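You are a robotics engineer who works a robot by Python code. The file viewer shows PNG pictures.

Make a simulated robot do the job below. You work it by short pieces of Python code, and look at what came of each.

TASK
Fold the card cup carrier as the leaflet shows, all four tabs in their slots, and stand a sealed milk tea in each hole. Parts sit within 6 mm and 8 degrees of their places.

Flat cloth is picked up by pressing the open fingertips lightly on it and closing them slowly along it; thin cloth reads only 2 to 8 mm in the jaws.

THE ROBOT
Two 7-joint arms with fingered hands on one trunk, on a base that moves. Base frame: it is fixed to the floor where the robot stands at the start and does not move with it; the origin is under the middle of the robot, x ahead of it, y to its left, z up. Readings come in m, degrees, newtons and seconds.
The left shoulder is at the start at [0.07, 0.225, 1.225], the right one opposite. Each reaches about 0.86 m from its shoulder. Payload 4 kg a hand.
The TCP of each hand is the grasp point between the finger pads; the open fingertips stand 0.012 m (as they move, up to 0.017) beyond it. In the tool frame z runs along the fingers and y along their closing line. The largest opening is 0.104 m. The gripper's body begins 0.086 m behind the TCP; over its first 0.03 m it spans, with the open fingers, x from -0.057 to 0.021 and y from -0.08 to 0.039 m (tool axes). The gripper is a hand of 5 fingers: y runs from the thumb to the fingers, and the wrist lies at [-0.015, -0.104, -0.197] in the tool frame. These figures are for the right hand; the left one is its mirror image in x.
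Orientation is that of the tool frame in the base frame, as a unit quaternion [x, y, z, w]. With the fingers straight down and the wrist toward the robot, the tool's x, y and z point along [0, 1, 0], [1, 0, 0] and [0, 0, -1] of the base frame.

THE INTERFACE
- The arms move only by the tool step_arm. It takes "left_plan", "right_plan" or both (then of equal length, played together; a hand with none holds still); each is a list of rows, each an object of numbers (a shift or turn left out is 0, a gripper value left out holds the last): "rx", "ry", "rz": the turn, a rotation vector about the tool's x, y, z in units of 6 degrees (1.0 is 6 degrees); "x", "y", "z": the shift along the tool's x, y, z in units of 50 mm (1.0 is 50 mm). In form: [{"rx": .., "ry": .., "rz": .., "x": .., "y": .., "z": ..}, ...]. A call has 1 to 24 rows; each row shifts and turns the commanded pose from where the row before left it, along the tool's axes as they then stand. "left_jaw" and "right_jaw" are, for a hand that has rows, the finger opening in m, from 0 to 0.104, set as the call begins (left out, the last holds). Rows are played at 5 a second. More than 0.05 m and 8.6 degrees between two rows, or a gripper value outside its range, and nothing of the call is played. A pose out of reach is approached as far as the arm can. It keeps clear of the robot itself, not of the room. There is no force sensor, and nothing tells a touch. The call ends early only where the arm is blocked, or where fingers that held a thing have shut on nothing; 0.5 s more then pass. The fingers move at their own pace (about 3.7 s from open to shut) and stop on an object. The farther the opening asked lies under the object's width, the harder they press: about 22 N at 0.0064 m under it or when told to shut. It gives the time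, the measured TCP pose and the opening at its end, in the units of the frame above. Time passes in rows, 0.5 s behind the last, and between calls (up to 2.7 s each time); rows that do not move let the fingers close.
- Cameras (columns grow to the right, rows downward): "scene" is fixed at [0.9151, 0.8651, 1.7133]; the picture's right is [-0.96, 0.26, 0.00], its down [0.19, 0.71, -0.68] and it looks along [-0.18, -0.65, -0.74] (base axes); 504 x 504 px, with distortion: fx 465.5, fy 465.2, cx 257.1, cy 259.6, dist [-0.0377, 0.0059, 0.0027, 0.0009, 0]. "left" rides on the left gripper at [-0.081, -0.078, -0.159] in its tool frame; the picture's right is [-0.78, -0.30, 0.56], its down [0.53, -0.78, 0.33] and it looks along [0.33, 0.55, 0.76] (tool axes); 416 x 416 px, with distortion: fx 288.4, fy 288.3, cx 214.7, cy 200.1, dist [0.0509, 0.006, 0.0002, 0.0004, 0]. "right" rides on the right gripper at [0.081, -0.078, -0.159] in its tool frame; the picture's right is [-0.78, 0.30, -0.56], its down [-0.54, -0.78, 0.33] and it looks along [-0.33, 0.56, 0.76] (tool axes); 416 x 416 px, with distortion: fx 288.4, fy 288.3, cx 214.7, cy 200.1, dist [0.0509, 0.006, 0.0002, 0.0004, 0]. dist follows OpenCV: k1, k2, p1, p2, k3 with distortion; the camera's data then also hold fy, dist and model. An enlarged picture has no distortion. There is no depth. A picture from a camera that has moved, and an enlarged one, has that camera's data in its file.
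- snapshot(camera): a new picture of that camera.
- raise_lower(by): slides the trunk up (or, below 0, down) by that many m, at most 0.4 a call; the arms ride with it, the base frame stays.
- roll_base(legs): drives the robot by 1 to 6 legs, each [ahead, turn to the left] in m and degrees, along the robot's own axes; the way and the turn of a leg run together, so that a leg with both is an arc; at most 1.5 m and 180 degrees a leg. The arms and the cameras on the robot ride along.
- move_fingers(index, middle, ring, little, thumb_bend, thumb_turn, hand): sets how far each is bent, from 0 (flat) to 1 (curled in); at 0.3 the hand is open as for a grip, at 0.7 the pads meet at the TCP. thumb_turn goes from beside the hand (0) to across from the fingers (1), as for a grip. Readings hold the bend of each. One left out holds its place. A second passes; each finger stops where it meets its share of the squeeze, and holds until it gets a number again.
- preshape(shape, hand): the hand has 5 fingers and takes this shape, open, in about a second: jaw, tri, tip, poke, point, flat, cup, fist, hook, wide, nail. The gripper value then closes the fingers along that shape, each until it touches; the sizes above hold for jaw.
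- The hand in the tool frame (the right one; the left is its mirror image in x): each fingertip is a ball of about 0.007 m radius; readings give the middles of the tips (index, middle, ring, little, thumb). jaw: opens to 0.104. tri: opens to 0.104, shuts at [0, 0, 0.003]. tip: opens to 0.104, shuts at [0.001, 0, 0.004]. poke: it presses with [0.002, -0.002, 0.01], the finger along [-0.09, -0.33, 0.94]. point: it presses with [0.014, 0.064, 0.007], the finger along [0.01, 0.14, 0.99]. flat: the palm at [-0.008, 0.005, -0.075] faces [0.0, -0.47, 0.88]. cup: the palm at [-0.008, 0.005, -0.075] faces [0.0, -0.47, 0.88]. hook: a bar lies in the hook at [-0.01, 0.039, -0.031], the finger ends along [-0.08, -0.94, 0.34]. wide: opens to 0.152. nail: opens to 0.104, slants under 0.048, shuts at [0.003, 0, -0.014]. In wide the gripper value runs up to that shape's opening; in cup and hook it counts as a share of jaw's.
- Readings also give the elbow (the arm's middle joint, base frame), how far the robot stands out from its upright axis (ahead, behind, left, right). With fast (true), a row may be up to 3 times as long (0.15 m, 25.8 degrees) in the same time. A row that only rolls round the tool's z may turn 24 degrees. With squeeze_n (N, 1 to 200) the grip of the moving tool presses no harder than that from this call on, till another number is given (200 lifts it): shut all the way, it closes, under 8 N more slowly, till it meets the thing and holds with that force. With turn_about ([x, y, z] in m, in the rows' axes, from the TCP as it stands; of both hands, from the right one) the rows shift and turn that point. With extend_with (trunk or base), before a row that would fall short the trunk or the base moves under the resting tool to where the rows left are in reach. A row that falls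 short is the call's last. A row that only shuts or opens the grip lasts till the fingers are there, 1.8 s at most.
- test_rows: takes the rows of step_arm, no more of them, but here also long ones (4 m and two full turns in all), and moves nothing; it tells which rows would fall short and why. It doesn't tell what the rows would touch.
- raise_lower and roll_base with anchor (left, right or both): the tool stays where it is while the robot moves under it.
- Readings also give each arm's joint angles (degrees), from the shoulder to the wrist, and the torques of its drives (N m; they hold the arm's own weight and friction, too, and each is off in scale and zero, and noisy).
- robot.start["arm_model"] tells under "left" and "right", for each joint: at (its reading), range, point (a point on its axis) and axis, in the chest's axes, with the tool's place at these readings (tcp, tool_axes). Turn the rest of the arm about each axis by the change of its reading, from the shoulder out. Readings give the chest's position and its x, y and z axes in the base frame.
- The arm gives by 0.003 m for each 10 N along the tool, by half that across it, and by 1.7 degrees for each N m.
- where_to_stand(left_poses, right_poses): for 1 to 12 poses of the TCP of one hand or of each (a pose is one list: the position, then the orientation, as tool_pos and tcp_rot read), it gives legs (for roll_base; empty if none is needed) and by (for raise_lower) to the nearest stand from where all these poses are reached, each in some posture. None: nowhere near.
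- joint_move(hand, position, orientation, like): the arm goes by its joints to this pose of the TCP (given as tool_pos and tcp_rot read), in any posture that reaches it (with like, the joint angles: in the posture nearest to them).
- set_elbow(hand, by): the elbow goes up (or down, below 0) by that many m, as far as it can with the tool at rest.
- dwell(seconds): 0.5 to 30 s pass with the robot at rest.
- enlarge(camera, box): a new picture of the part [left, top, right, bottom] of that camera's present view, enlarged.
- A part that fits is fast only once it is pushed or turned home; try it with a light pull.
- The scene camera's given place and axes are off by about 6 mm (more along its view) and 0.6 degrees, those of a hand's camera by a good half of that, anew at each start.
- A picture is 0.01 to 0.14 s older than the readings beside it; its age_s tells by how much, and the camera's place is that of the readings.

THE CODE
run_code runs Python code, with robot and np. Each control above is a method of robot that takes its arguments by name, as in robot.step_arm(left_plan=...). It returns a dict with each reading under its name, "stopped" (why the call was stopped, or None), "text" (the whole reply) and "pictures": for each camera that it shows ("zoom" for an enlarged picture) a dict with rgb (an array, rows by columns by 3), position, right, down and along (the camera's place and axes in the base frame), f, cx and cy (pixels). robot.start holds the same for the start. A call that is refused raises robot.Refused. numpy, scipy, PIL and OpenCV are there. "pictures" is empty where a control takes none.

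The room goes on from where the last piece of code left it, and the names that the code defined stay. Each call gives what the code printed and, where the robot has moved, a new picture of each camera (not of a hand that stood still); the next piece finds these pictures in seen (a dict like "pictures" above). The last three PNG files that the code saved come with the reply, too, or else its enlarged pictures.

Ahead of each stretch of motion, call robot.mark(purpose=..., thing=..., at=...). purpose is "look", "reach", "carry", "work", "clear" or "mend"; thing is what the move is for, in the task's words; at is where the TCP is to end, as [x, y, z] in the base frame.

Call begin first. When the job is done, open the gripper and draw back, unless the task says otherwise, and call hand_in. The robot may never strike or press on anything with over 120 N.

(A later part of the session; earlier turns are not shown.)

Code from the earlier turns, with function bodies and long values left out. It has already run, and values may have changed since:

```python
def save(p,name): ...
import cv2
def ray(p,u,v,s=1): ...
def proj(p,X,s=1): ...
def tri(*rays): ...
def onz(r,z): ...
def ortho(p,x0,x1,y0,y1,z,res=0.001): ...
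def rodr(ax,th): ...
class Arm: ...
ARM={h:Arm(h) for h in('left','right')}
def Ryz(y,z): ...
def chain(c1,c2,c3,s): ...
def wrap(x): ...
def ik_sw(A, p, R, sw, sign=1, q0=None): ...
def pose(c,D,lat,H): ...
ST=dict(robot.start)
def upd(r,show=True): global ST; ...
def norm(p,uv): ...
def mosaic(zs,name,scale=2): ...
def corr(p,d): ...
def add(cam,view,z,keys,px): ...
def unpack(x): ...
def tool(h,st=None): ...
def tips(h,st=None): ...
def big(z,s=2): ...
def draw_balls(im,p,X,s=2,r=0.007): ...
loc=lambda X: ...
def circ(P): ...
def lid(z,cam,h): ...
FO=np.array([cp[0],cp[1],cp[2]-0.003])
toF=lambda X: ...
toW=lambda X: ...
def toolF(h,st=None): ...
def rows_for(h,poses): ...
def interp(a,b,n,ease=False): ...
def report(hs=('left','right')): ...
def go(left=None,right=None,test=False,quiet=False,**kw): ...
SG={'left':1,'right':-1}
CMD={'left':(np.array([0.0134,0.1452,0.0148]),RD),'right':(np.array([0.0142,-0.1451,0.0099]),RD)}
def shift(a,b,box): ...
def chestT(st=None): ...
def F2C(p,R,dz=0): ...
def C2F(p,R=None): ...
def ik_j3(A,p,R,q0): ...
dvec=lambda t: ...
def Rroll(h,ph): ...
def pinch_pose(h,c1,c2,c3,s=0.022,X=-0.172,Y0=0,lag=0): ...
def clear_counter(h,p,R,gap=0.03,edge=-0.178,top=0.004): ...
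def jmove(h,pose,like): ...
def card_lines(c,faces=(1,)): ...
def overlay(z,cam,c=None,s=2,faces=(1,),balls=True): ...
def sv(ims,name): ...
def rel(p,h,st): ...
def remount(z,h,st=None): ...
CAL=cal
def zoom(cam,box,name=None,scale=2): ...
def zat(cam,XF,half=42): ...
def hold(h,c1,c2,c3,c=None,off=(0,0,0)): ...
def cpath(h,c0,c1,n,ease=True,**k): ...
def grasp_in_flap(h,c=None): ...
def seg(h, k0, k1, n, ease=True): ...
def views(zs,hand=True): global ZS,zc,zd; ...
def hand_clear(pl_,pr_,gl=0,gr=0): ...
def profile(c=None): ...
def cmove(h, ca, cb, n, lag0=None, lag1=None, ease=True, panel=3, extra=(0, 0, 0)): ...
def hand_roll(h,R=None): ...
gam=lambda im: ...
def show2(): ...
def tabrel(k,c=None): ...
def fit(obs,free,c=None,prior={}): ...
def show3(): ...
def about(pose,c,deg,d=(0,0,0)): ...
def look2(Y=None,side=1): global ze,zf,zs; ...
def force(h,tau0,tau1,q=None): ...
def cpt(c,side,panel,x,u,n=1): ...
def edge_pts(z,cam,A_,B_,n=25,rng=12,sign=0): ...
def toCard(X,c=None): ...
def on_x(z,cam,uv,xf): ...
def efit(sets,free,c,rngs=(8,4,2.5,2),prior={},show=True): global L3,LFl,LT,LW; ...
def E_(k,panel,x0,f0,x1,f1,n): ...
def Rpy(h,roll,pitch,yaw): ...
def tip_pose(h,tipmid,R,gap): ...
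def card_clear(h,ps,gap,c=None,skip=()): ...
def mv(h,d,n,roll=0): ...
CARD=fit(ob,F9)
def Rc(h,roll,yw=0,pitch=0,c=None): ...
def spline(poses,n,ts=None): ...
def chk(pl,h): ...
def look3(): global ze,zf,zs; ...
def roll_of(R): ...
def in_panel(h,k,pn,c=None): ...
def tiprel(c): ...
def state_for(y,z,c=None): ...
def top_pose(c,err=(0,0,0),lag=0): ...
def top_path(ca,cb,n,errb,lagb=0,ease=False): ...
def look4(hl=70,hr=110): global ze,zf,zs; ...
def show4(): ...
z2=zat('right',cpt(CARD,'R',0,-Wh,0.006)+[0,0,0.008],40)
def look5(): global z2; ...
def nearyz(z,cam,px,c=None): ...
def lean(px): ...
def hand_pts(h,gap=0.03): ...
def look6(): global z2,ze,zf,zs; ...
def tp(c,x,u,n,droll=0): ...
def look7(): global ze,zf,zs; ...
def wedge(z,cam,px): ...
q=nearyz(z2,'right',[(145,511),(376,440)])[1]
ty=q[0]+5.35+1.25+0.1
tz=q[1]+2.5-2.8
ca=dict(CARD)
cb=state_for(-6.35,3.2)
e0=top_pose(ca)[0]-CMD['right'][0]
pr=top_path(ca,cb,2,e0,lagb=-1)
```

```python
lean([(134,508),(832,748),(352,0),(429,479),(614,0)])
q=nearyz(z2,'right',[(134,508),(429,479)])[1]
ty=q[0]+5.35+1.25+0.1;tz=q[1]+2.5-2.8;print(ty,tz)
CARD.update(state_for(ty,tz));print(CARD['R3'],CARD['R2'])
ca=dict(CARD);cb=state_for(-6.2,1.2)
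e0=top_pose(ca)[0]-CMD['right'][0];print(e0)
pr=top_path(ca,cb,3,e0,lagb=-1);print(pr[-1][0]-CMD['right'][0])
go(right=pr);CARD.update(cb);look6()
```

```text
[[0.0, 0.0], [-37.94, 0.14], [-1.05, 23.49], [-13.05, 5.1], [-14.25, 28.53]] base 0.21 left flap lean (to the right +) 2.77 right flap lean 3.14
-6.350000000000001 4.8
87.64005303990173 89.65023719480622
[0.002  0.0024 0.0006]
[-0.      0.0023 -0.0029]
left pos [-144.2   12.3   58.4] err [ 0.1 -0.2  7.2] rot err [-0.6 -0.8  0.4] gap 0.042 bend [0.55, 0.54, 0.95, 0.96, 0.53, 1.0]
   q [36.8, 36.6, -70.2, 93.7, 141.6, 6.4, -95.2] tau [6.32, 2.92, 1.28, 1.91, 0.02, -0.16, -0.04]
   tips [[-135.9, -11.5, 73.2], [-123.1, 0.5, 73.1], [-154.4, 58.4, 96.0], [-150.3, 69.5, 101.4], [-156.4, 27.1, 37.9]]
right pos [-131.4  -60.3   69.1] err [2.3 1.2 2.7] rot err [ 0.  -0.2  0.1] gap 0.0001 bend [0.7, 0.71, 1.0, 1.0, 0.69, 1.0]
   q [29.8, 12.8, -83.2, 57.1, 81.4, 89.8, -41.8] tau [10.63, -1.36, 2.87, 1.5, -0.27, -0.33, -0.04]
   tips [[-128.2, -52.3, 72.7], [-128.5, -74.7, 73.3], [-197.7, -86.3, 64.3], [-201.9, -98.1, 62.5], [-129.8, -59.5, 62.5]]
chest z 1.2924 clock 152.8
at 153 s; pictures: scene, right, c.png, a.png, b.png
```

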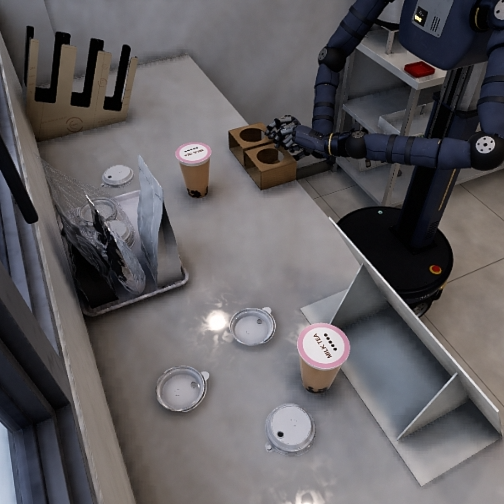

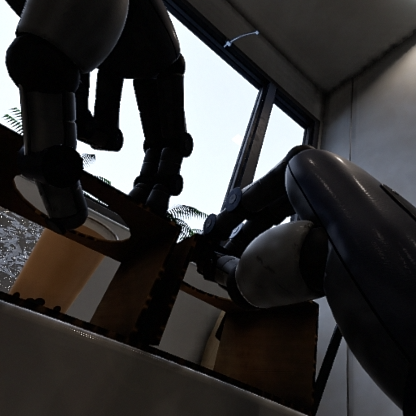

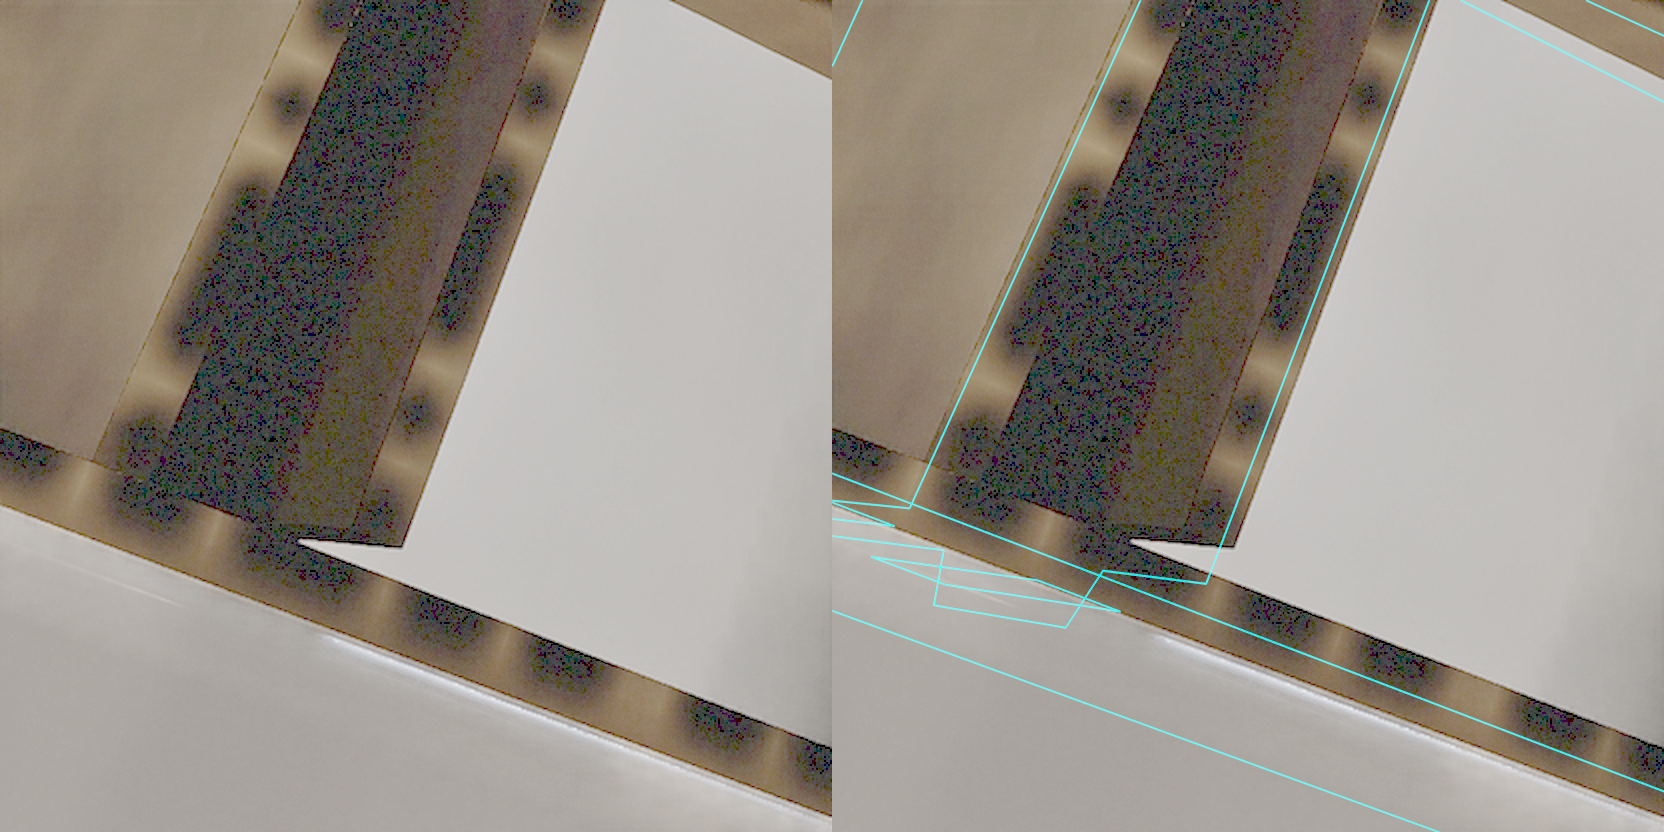

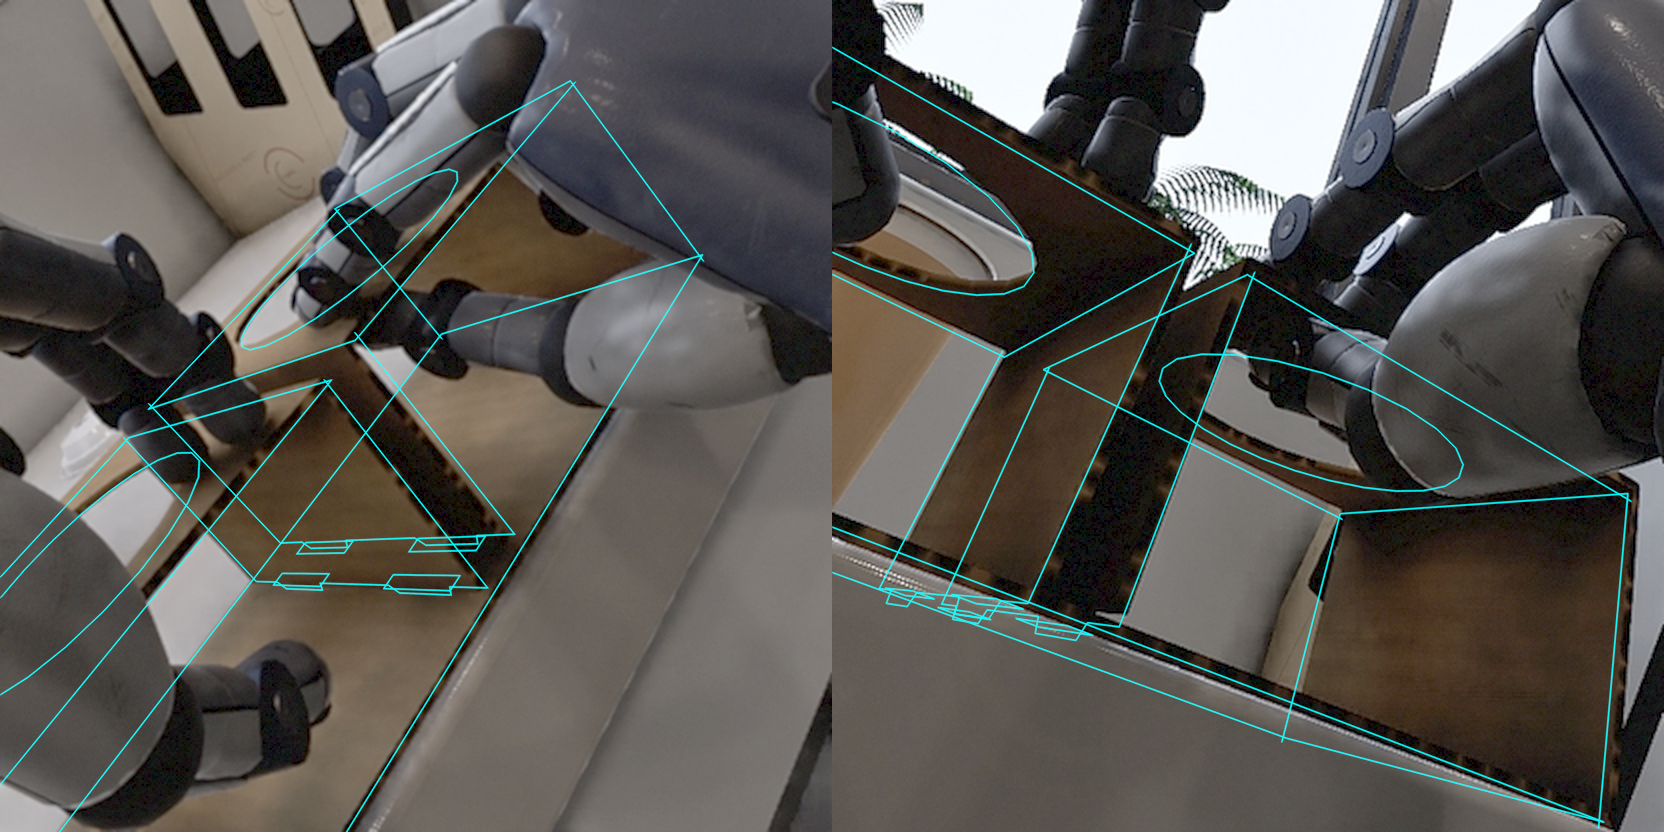

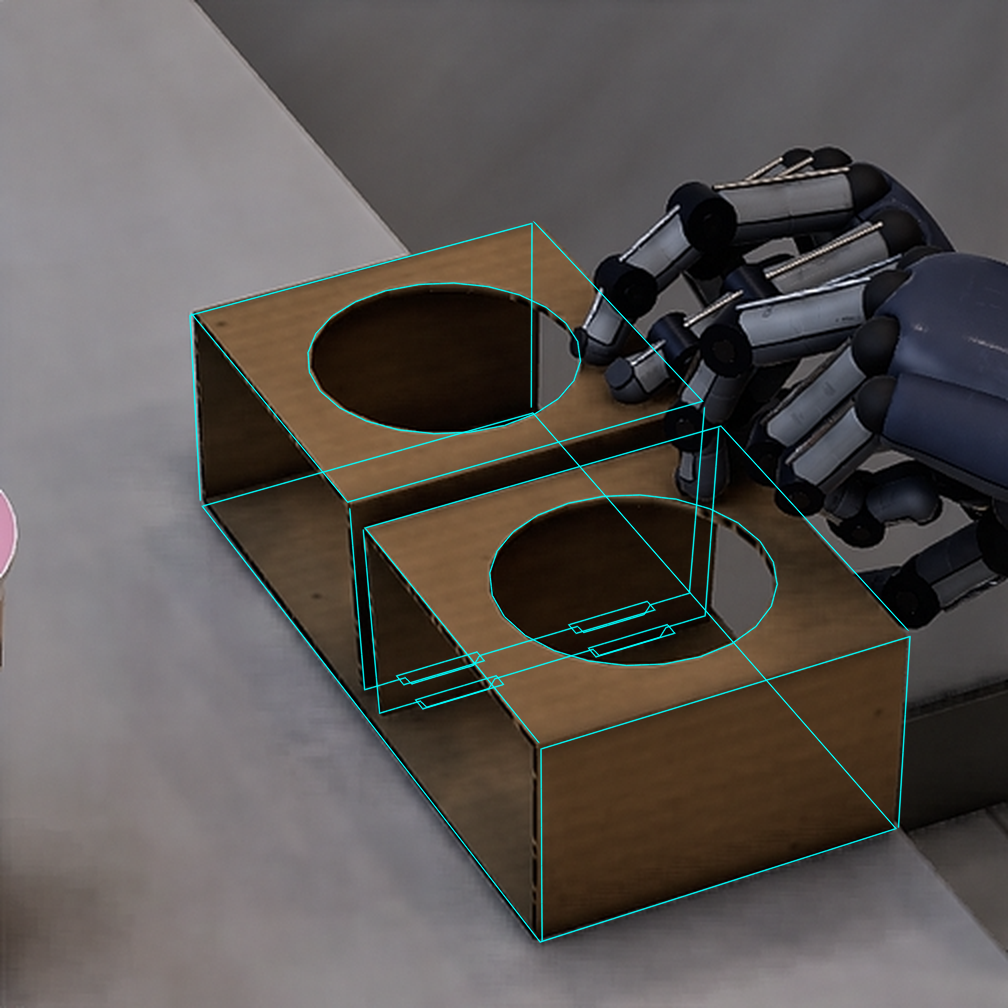

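```python
lean([(149,484),(832,746),(362,0),(402,547),(606,0)])
p,R=CMD['right'];tR0=[13.07, -0.75, 5.03, 2.78, -0.52, 0.52, -0.13]
pr=interp(CMD['right'],(p+[0.0005,0.0006,-0.0038],Rc('right',179.5)),3)
robot.mark(purpose='work',thing='right tabs of the card cup carrier (press home)',at=toW(pr[-1][0]).tolist())
go(right=pr);print(force('right',tR0,ST['right_joint torques']));CARD.update(state_for(-6.3,0));look6()
```

```text
[[0.0, 0.0], [-38.24, 0.13], [-0.94, 22.99], [-12.76, 1.36], [-13.35, 28.11]] base 0.19 left flap lean (to the right +) 2.54 right flap lean 1.46
left pos [-145.2   12.9   58.3] err [-0.8  0.4  7.1] rot err [-0.6 -0.7  0.3] gap 0.0425 bend [0.55, 0.54, 0.95, 0.96, 0.53, 1.0]
   q [36.8, 36.5, -70.3, 93.7, 141.6, 6.4, -95.2] tau [7.33, 3.34, 1.51, 1.74, 0.04, 0.09, -0.04]
   tips [[-136.8, -10.9, 73.1], [-123.1, 1.0, 73.4], [-155.2, 59.0, 95.9], [-151.0, 70.1, 101.3], [-157.3, 27.7, 37.8]]
right pos [-131.5  -57.8   64.5] err [1.7 3.2 1.9] rot err [ 0.2 -0.4 -0.1] gap 0.0001 bend [0.68, 0.7, 1.0, 1.0, 0.69, 1.0]
   q [29.8, 12.1, -83.3, 55.7, 80.9, 89.7, -42.0] tau [10.13, 1.12, 3.63, 0.22, 0.78, 0.06, -0.15]
   tips [[-126.4, -55.3, 70.6], [-128.0, -68.8, 71.7], [-197.9, -83.6, 60.0], [-202.1, -95.5, 58.4], [-129.1, -57.3, 57.8]]
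chest z 1.2929 clock 153.9
[ 0.9 -1.5 -7.1]
at 154 s; pictures: scene, right, c.png, a.png, b.png
```

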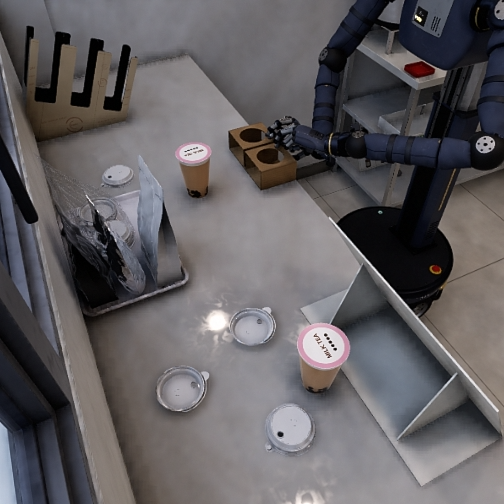

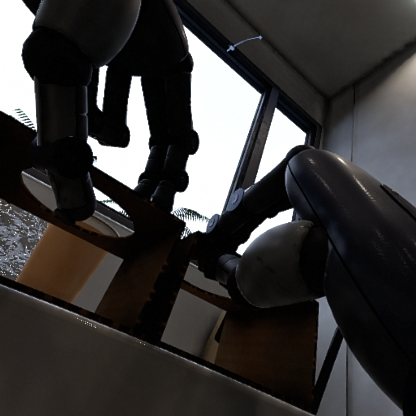

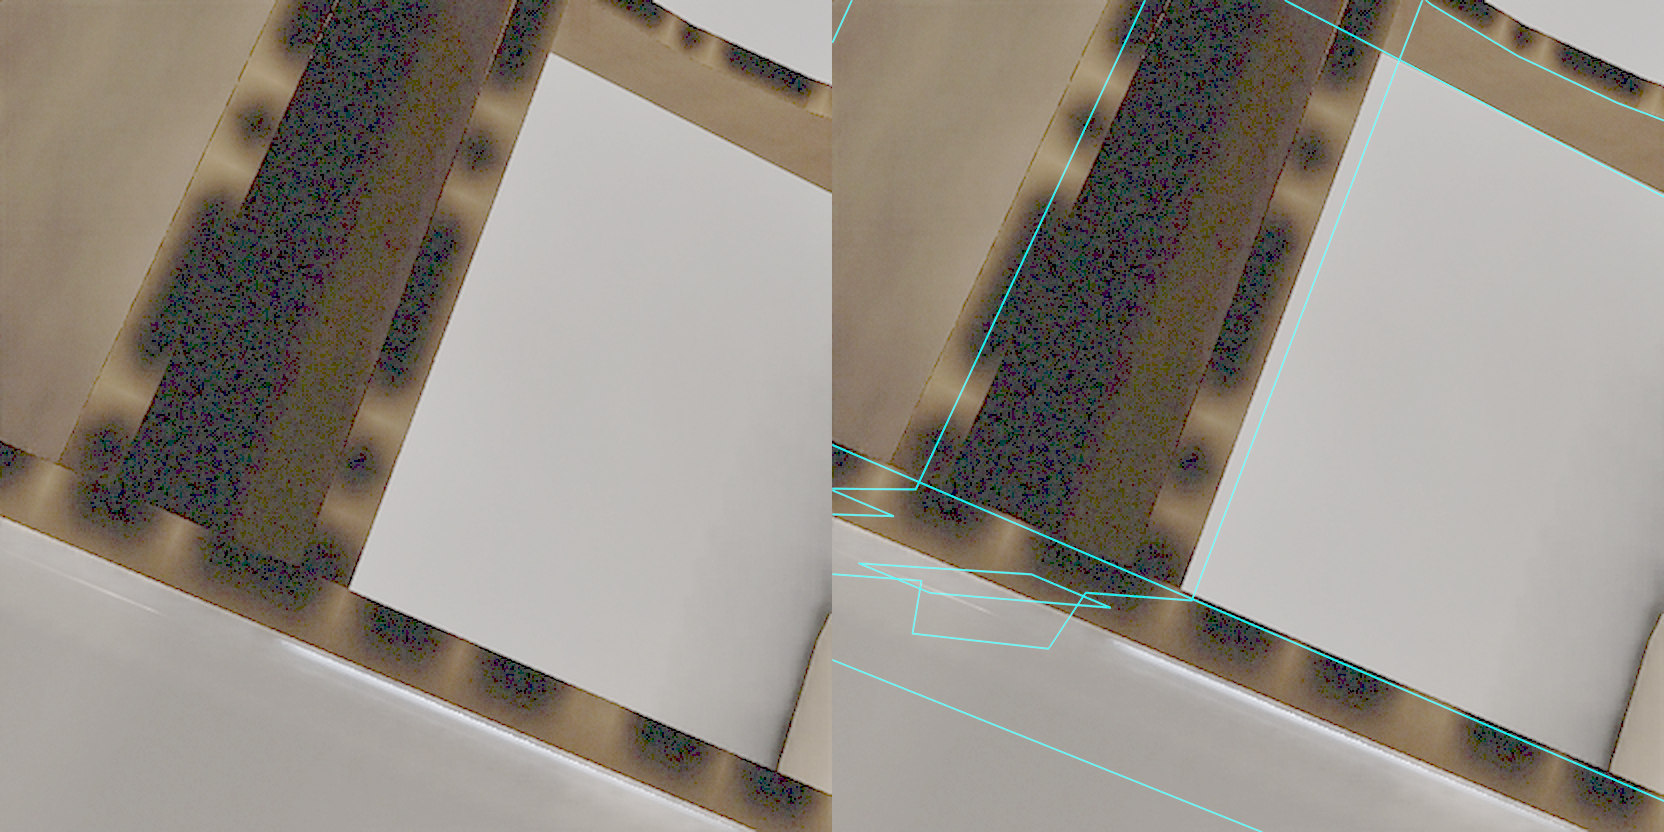

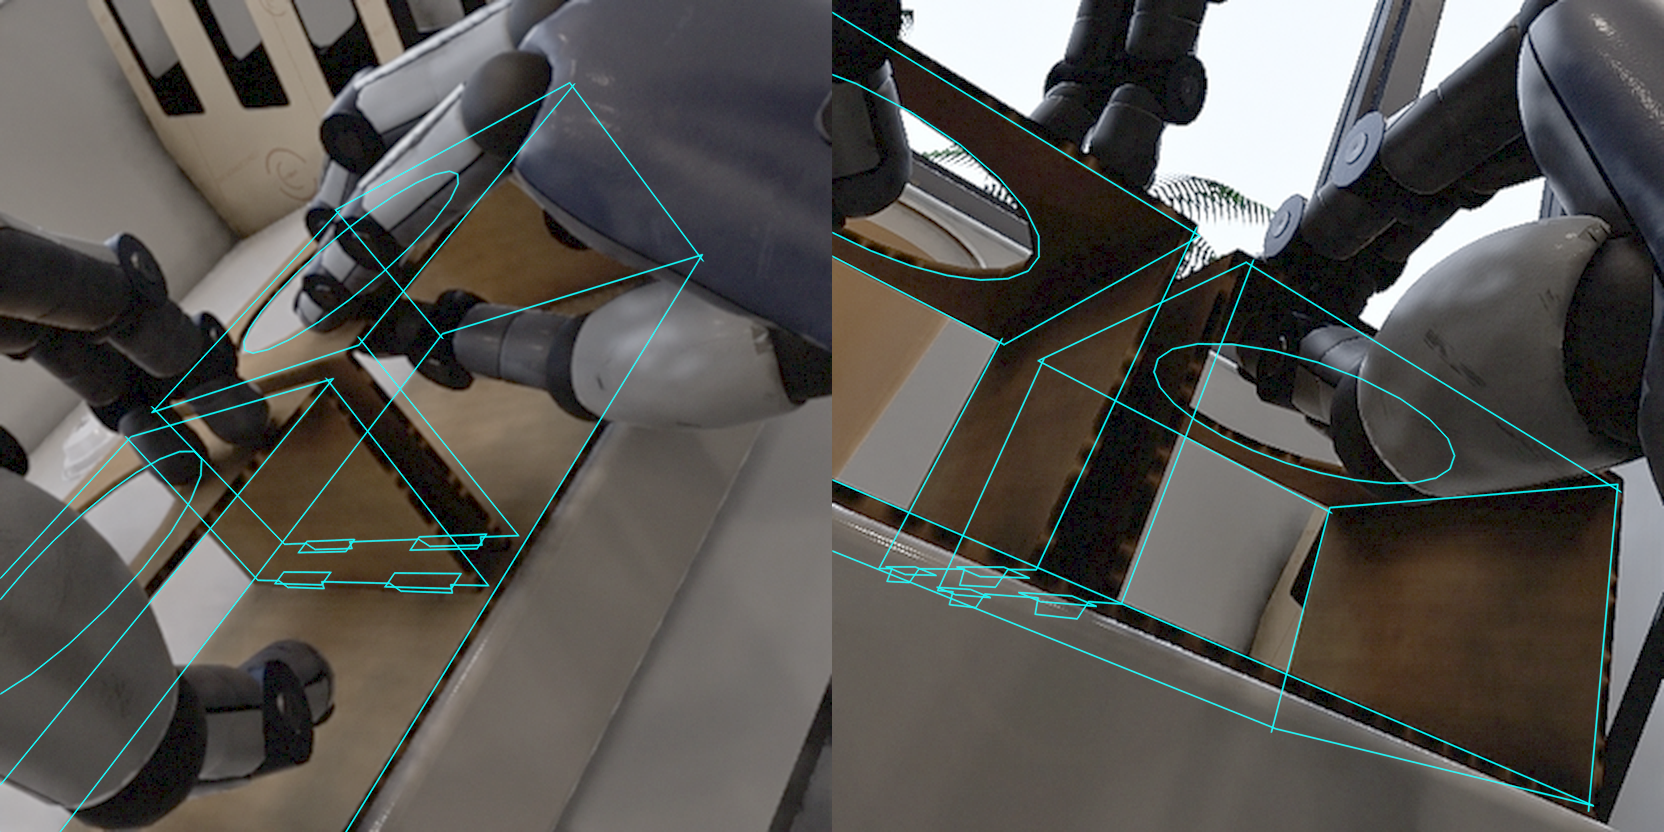

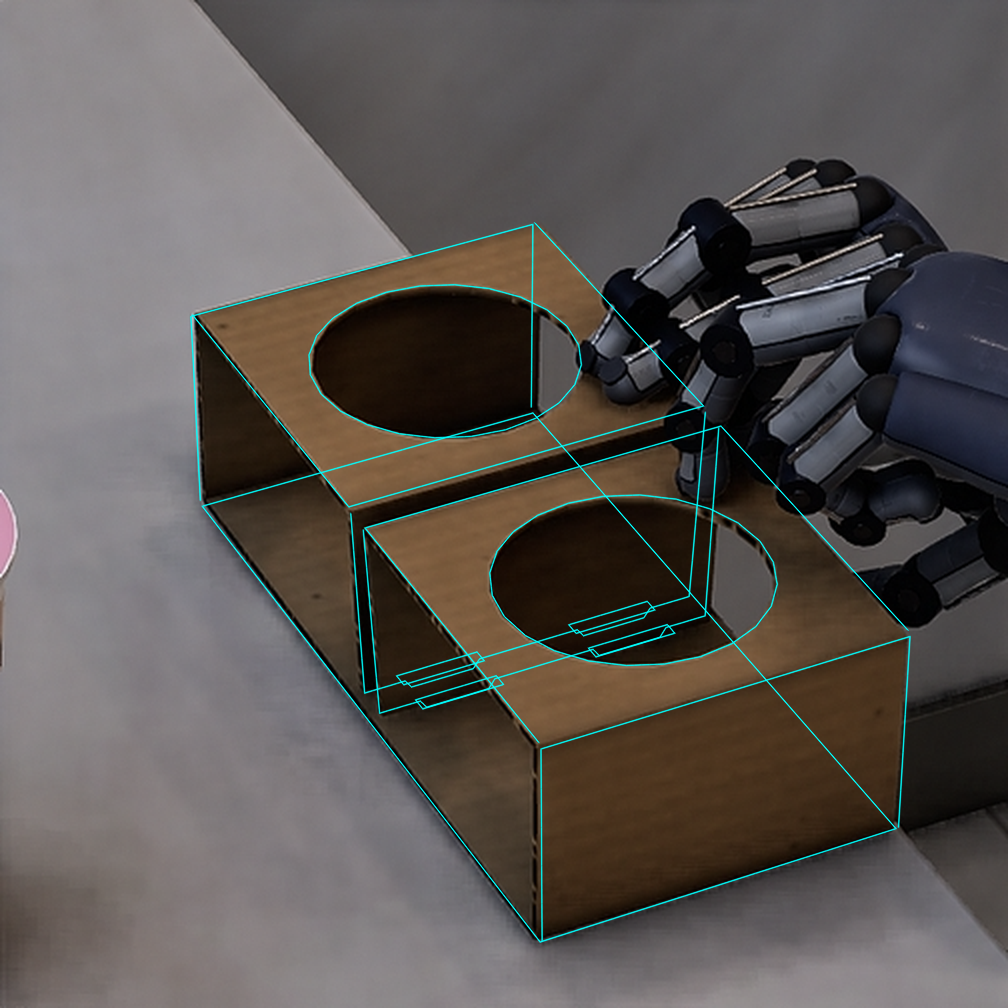

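```python
lean([(111,488),(832,795),(336,0),(349,590),(550,51)])
p,R=CMD['right']
pr=interp(CMD['right'],(p+[0.0,0.001,0.0052],R),3)
robot.mark(purpose='work',thing='right tabs of the card cup carrier (light pull check)',at=toW(pr[-1][0]).tolist())
go(right=pr);print(force('right',tR0,ST['right_joint torques']));look6()
```

```text
[[0.0, 0.0], [-41.79, 0.09], [-1.03, 24.2], [-12.92, 0.0], [-13.03, 26.83]] base 0.12 left flap lean (to the right +) 2.56 right flap lean 0.36
left pos [-146.1   11.3   58.9] err [-1.8 -1.2  7.7] rot err [-0.6 -0.6  0.2] gap 0.0404 bend [0.54, 0.55, 0.95, 0.96, 0.53, 1.0]
   q [36.9, 36.6, -70.3, 93.8, 141.6, 6.4, -95.1] tau [6.23, 3.59, 1.65, 1.72, -0.01, 0.18, -0.06]
   tips [[-137.8, -12.5, 73.7], [-124.1, -0.5, 73.9], [-156.0, 57.4, 96.5], [-151.8, 68.6, 101.9], [-158.3, 26.1, 38.4]]
right pos [-131.3  -58.1   67.2] err [ 1.9  1.8 -0.6] rot err [ 0.2  0.1 -0.4] gap 0.0001 bend [0.69, 0.71, 1.0, 1.0, 0.69, 1.0]
   q [29.6, 12.7, -83.0, 57.2, 81.1, 89.3, -43.1] tau [12.15, -1.49, 3.6, 2.48, -0.85, 0.48, -0.02]
   tips [[-126.3, -48.9, 71.0], [-127.9, -67.3, 72.3], [-197.8, -83.6, 63.1], [-202.1, -95.5, 61.6], [-130.1, -59.2, 58.9]]
chest z 1.2931 clock 155.0
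[-1.3  1.4 -1.4]
at 155 s; pictures: scene, right, c.png, a.png, b.png
```

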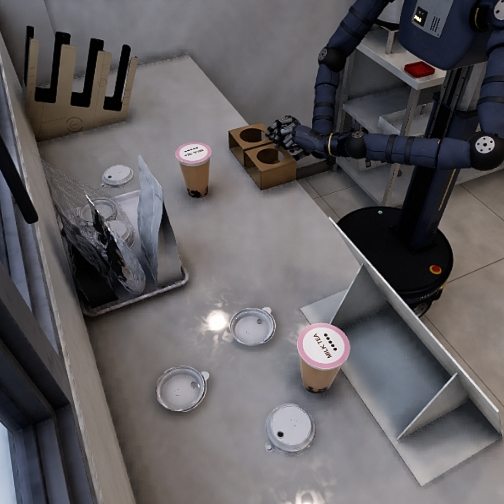

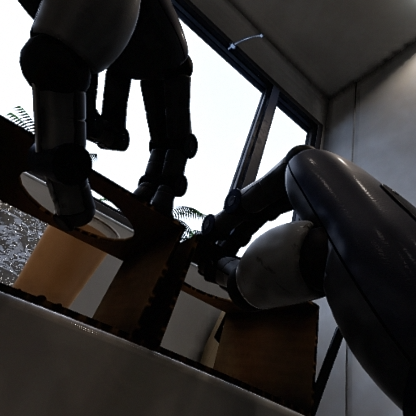

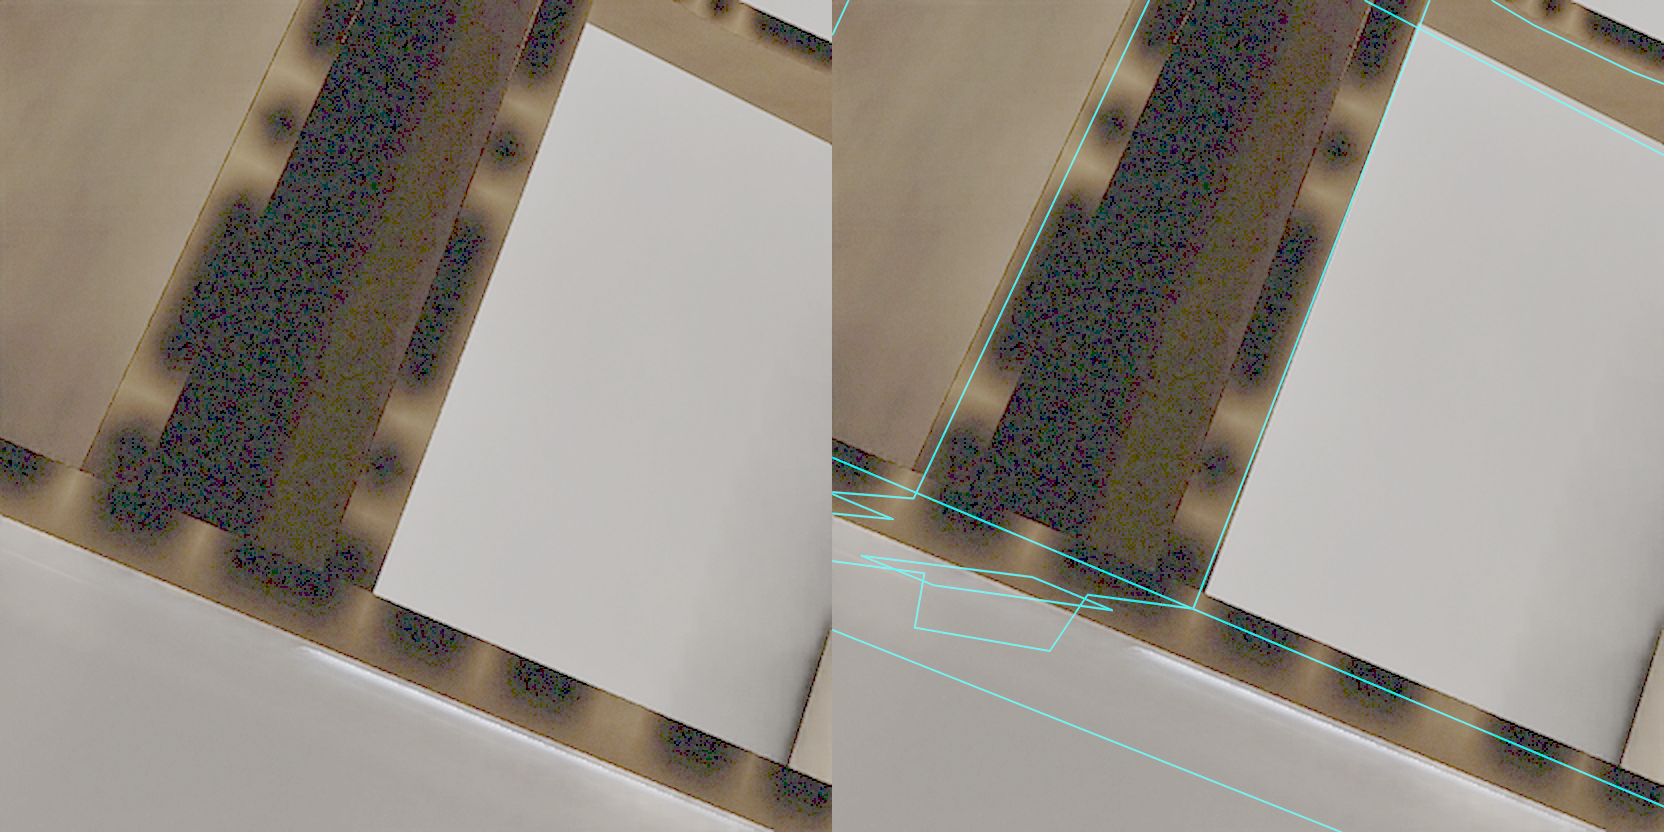

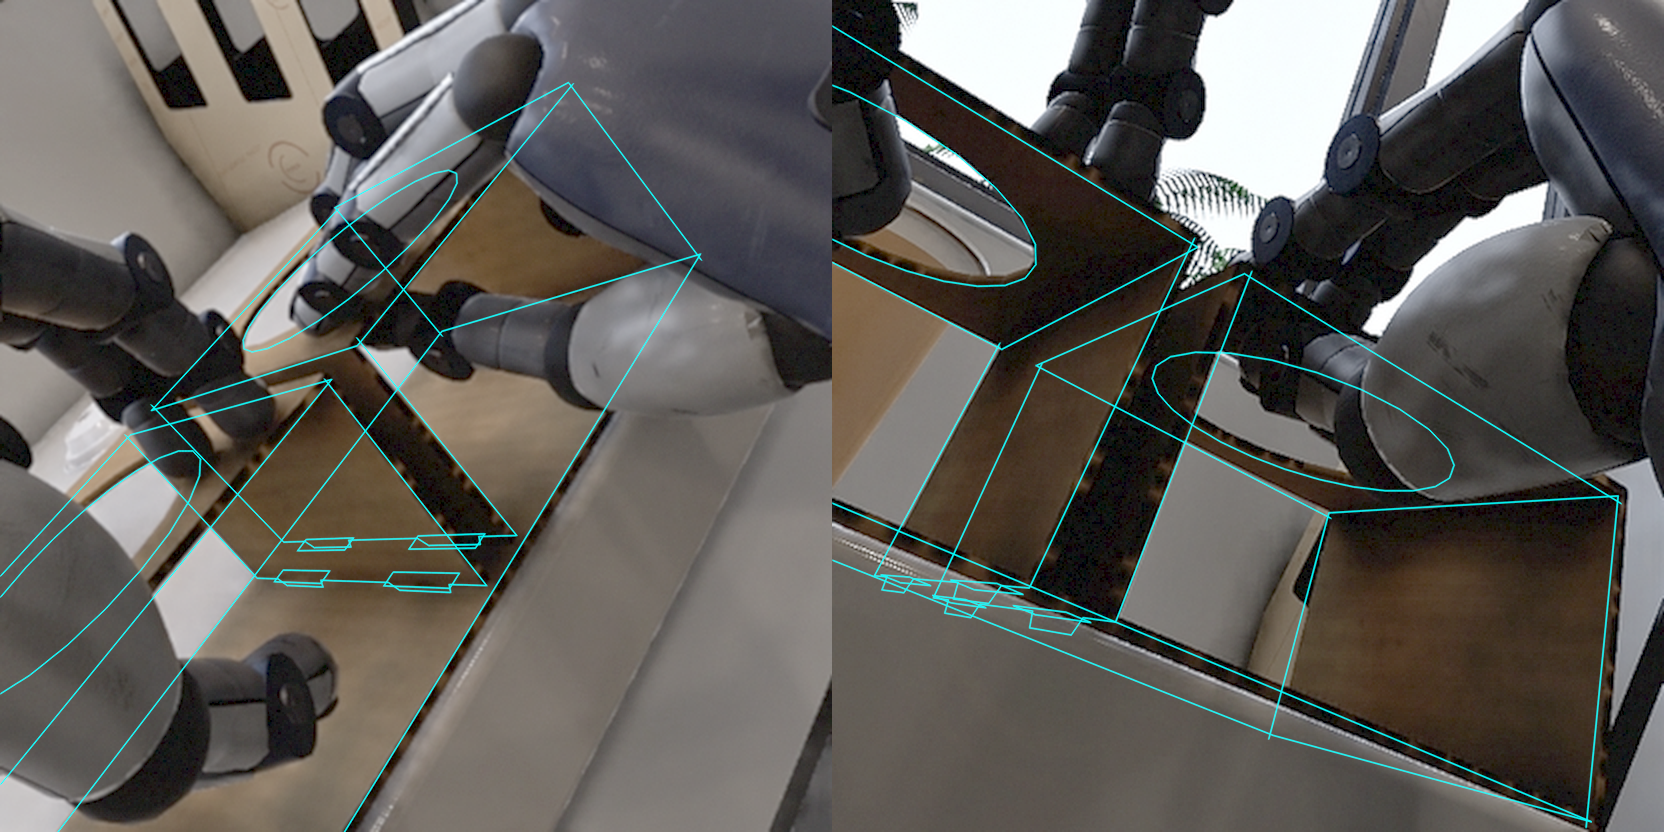

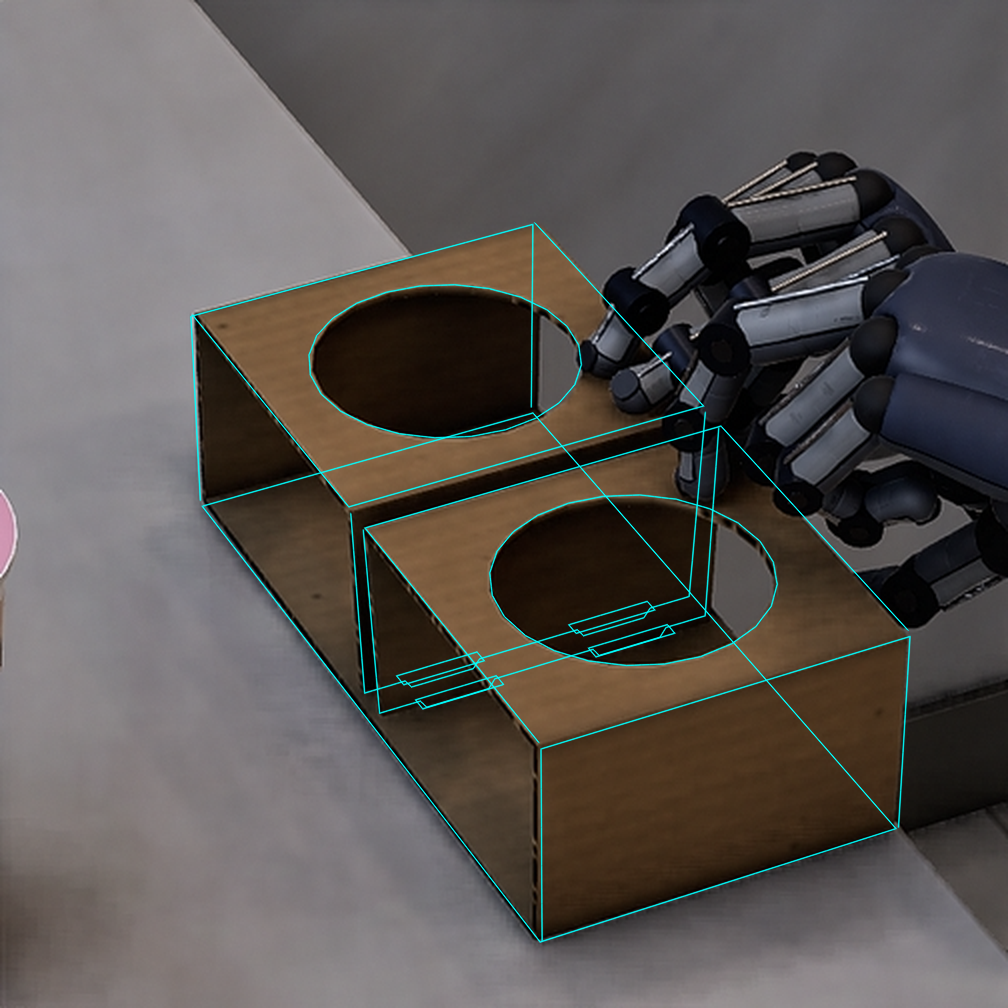

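```python
lean([(137,494),(832,785),(362,0),(373,593),(586,22)])
print(vars(ARM['left']).keys())
for h in SG: print(h,robot.start[h+'_joint angles'],robot.start[h+'_tool_pos'],robot.start[h+'_elbow'])
print(robot.start['arm_model']['left'])
```

```text
[[0.0, 0.0], [-39.99, 0.1], [-0.92, 24.04], [-12.74, 0.03], [-12.83, 28.14]] base 0.14 left flap lean (to the right +) 2.33 right flap lean 0.33
dict_keys(['h', 'at', 'rg', 'p', 'ax', 'tcp', 'R'])
left [75.0, 42.8, -47.8, 115.4, 57.8, -105.3, 54.3] [0.5308, 0.188, 1.1469] [0.3161, 0.4382, 1.1708]
right [86.8, 57.1, -65.1, 129.6, 67.6, -95.3, 66.7] [0.4685, -0.2008, 1.1254] [0.2624, -0.4941, 1.2189]
{'at': [75.01, 42.79, -47.84, 115.42, 57.76, -105.28, 54.31], 'range': [[-66.0, 170.0], [-23.0, 147.0], [-147.0, 147.0], [2.0, 144.0], [-164.0, 164.0], [-115.0, 115.0], [-172.0, 172.0]], 'point': [[0.0698, 0.155, 0.0001], [0.0698, 0.225, 0.0001], [0.14, 0.2923, -0.0187], [0.3169, 0.4383, -0.0521], [0.3643, 0.3683, 0.0034], [0.4258, 0.2032, 0.1192], [0.4589, 0.2032, 0.0753]], 'axis': [[0.0, -1.0, 0.0], [0.2584, 0.0, 0.966], [-0.7089, -0.6793, 0.1896], [0.2489, -0.4926, -0.8339], [-0.2917, 0.7829, -0.5495], [-0.6483, -0.5842, -0.4882], [-0.6015, 0.0, 0.7989]], 'slides': [False, False, False, False, False, False, False], 'tcp': [0.5302, 0.1882, -0.078], 'tool_axes': [[-0.0009, 1.0, -0.0006], [1.0, 0.0009, -0.0004], [-0.0004, -0.0006, -1.0]]}
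at 155 s; pictures: none, as the robot has not moved
```

```python
z=robot.snapshot(camera='scene')['pictures']['scene'];p_=corr(z,CAL['scene'])
for nm,(u,v),hs in [('base c1',(601,618),[0.003]),('base c2',(845,970),[0.003]),('gus1 base',(660,648),[0.003]),('gus2 base',(796,878),[0.003]),('gus1 apex',(726,528),[0.15,0.2,0.25]),('gus2 apex',(912,748),[0.15,0.2,0.25]),('top1',(658,435),[0.22,0.245,0.265,0.29]),('top2',(997,822),[0.22,0.245,0.265,0.29])]:
    print(nm,[toF(onz(ray(p_,u/2,v/2),FO[2]+h)).round(3).tolist() for h in hs])
za=zat('scene',[0.132,0.009,0.08],34);zb=zat('scene',[0.124,0.662,0.08],42)
print(lid(za,'scene',0.994),lid(zb,'scene',0.994))
def cup_ov(z,cam,c):
    im=big(z);p=corr(z,CAL[cam]);t=np.linspace(0,2*np.pi,60)
    for r_,h_ in((0.047,0.1345),(0.029,0.0005),(0.037,0.065),(0.0445,0.122)):
        cv2.polylines(im,[np.round(proj(p,toW(np.c_[c[0]+r_*np.cos(t),c[1]+r_*np.sin(t),h_+0*t+(c[2] if len(c)>2 else 0)]),2)*8).astype(np.int32)],False,(0,255,255),1,cv2.LINE_AA,3)
    return im
sv([cup_ov(za,'scene',(0.132,0.009))[:,100:900],cup_ov(zb,'scene',(0.124,0.662))[:,100:900]],'a.png')
sv([gam(big(robot.start['pictures']['left'])),gam(big(robot.start['pictures']['right']))],'b.png')
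sv([gam(big(z))],'c.png')
```

```text
base c1 [[0.068, 0.494, 0.003]]
base c2 [[0.058, 0.912, 0.003]]
gus1 base [[0.029, 0.557, 0.003]]
gus2 base [[0.048, 0.828, 0.003]]
gus1 apex [[-0.04, 0.54, 0.15], [-0.007, 0.573, 0.2], [0.026, 0.606, 0.25]]
gus2 apex [[-0.042, 0.812, 0.15], [-0.009, 0.826, 0.2], [0.024, 0.84, 0.25]]
top1 [[-0.003, 0.453, 0.22], [0.014, 0.475, 0.245], [0.027, 0.493, 0.265], [0.044, 0.515, 0.29]]
top2 [[-0.012, 0.904, 0.22], [0.005, 0.908, 0.245], [0.019, 0.912, 0.265], [0.036, 0.916, 0.29]]
(array([ 0.8043, -0.1749]), np.float64(0.04628042851401669)) (array([0.6814, 0.4657]), np.float64(0.04630330576880591))
at 155 s; pictures: a.png, b.png, c.png
```

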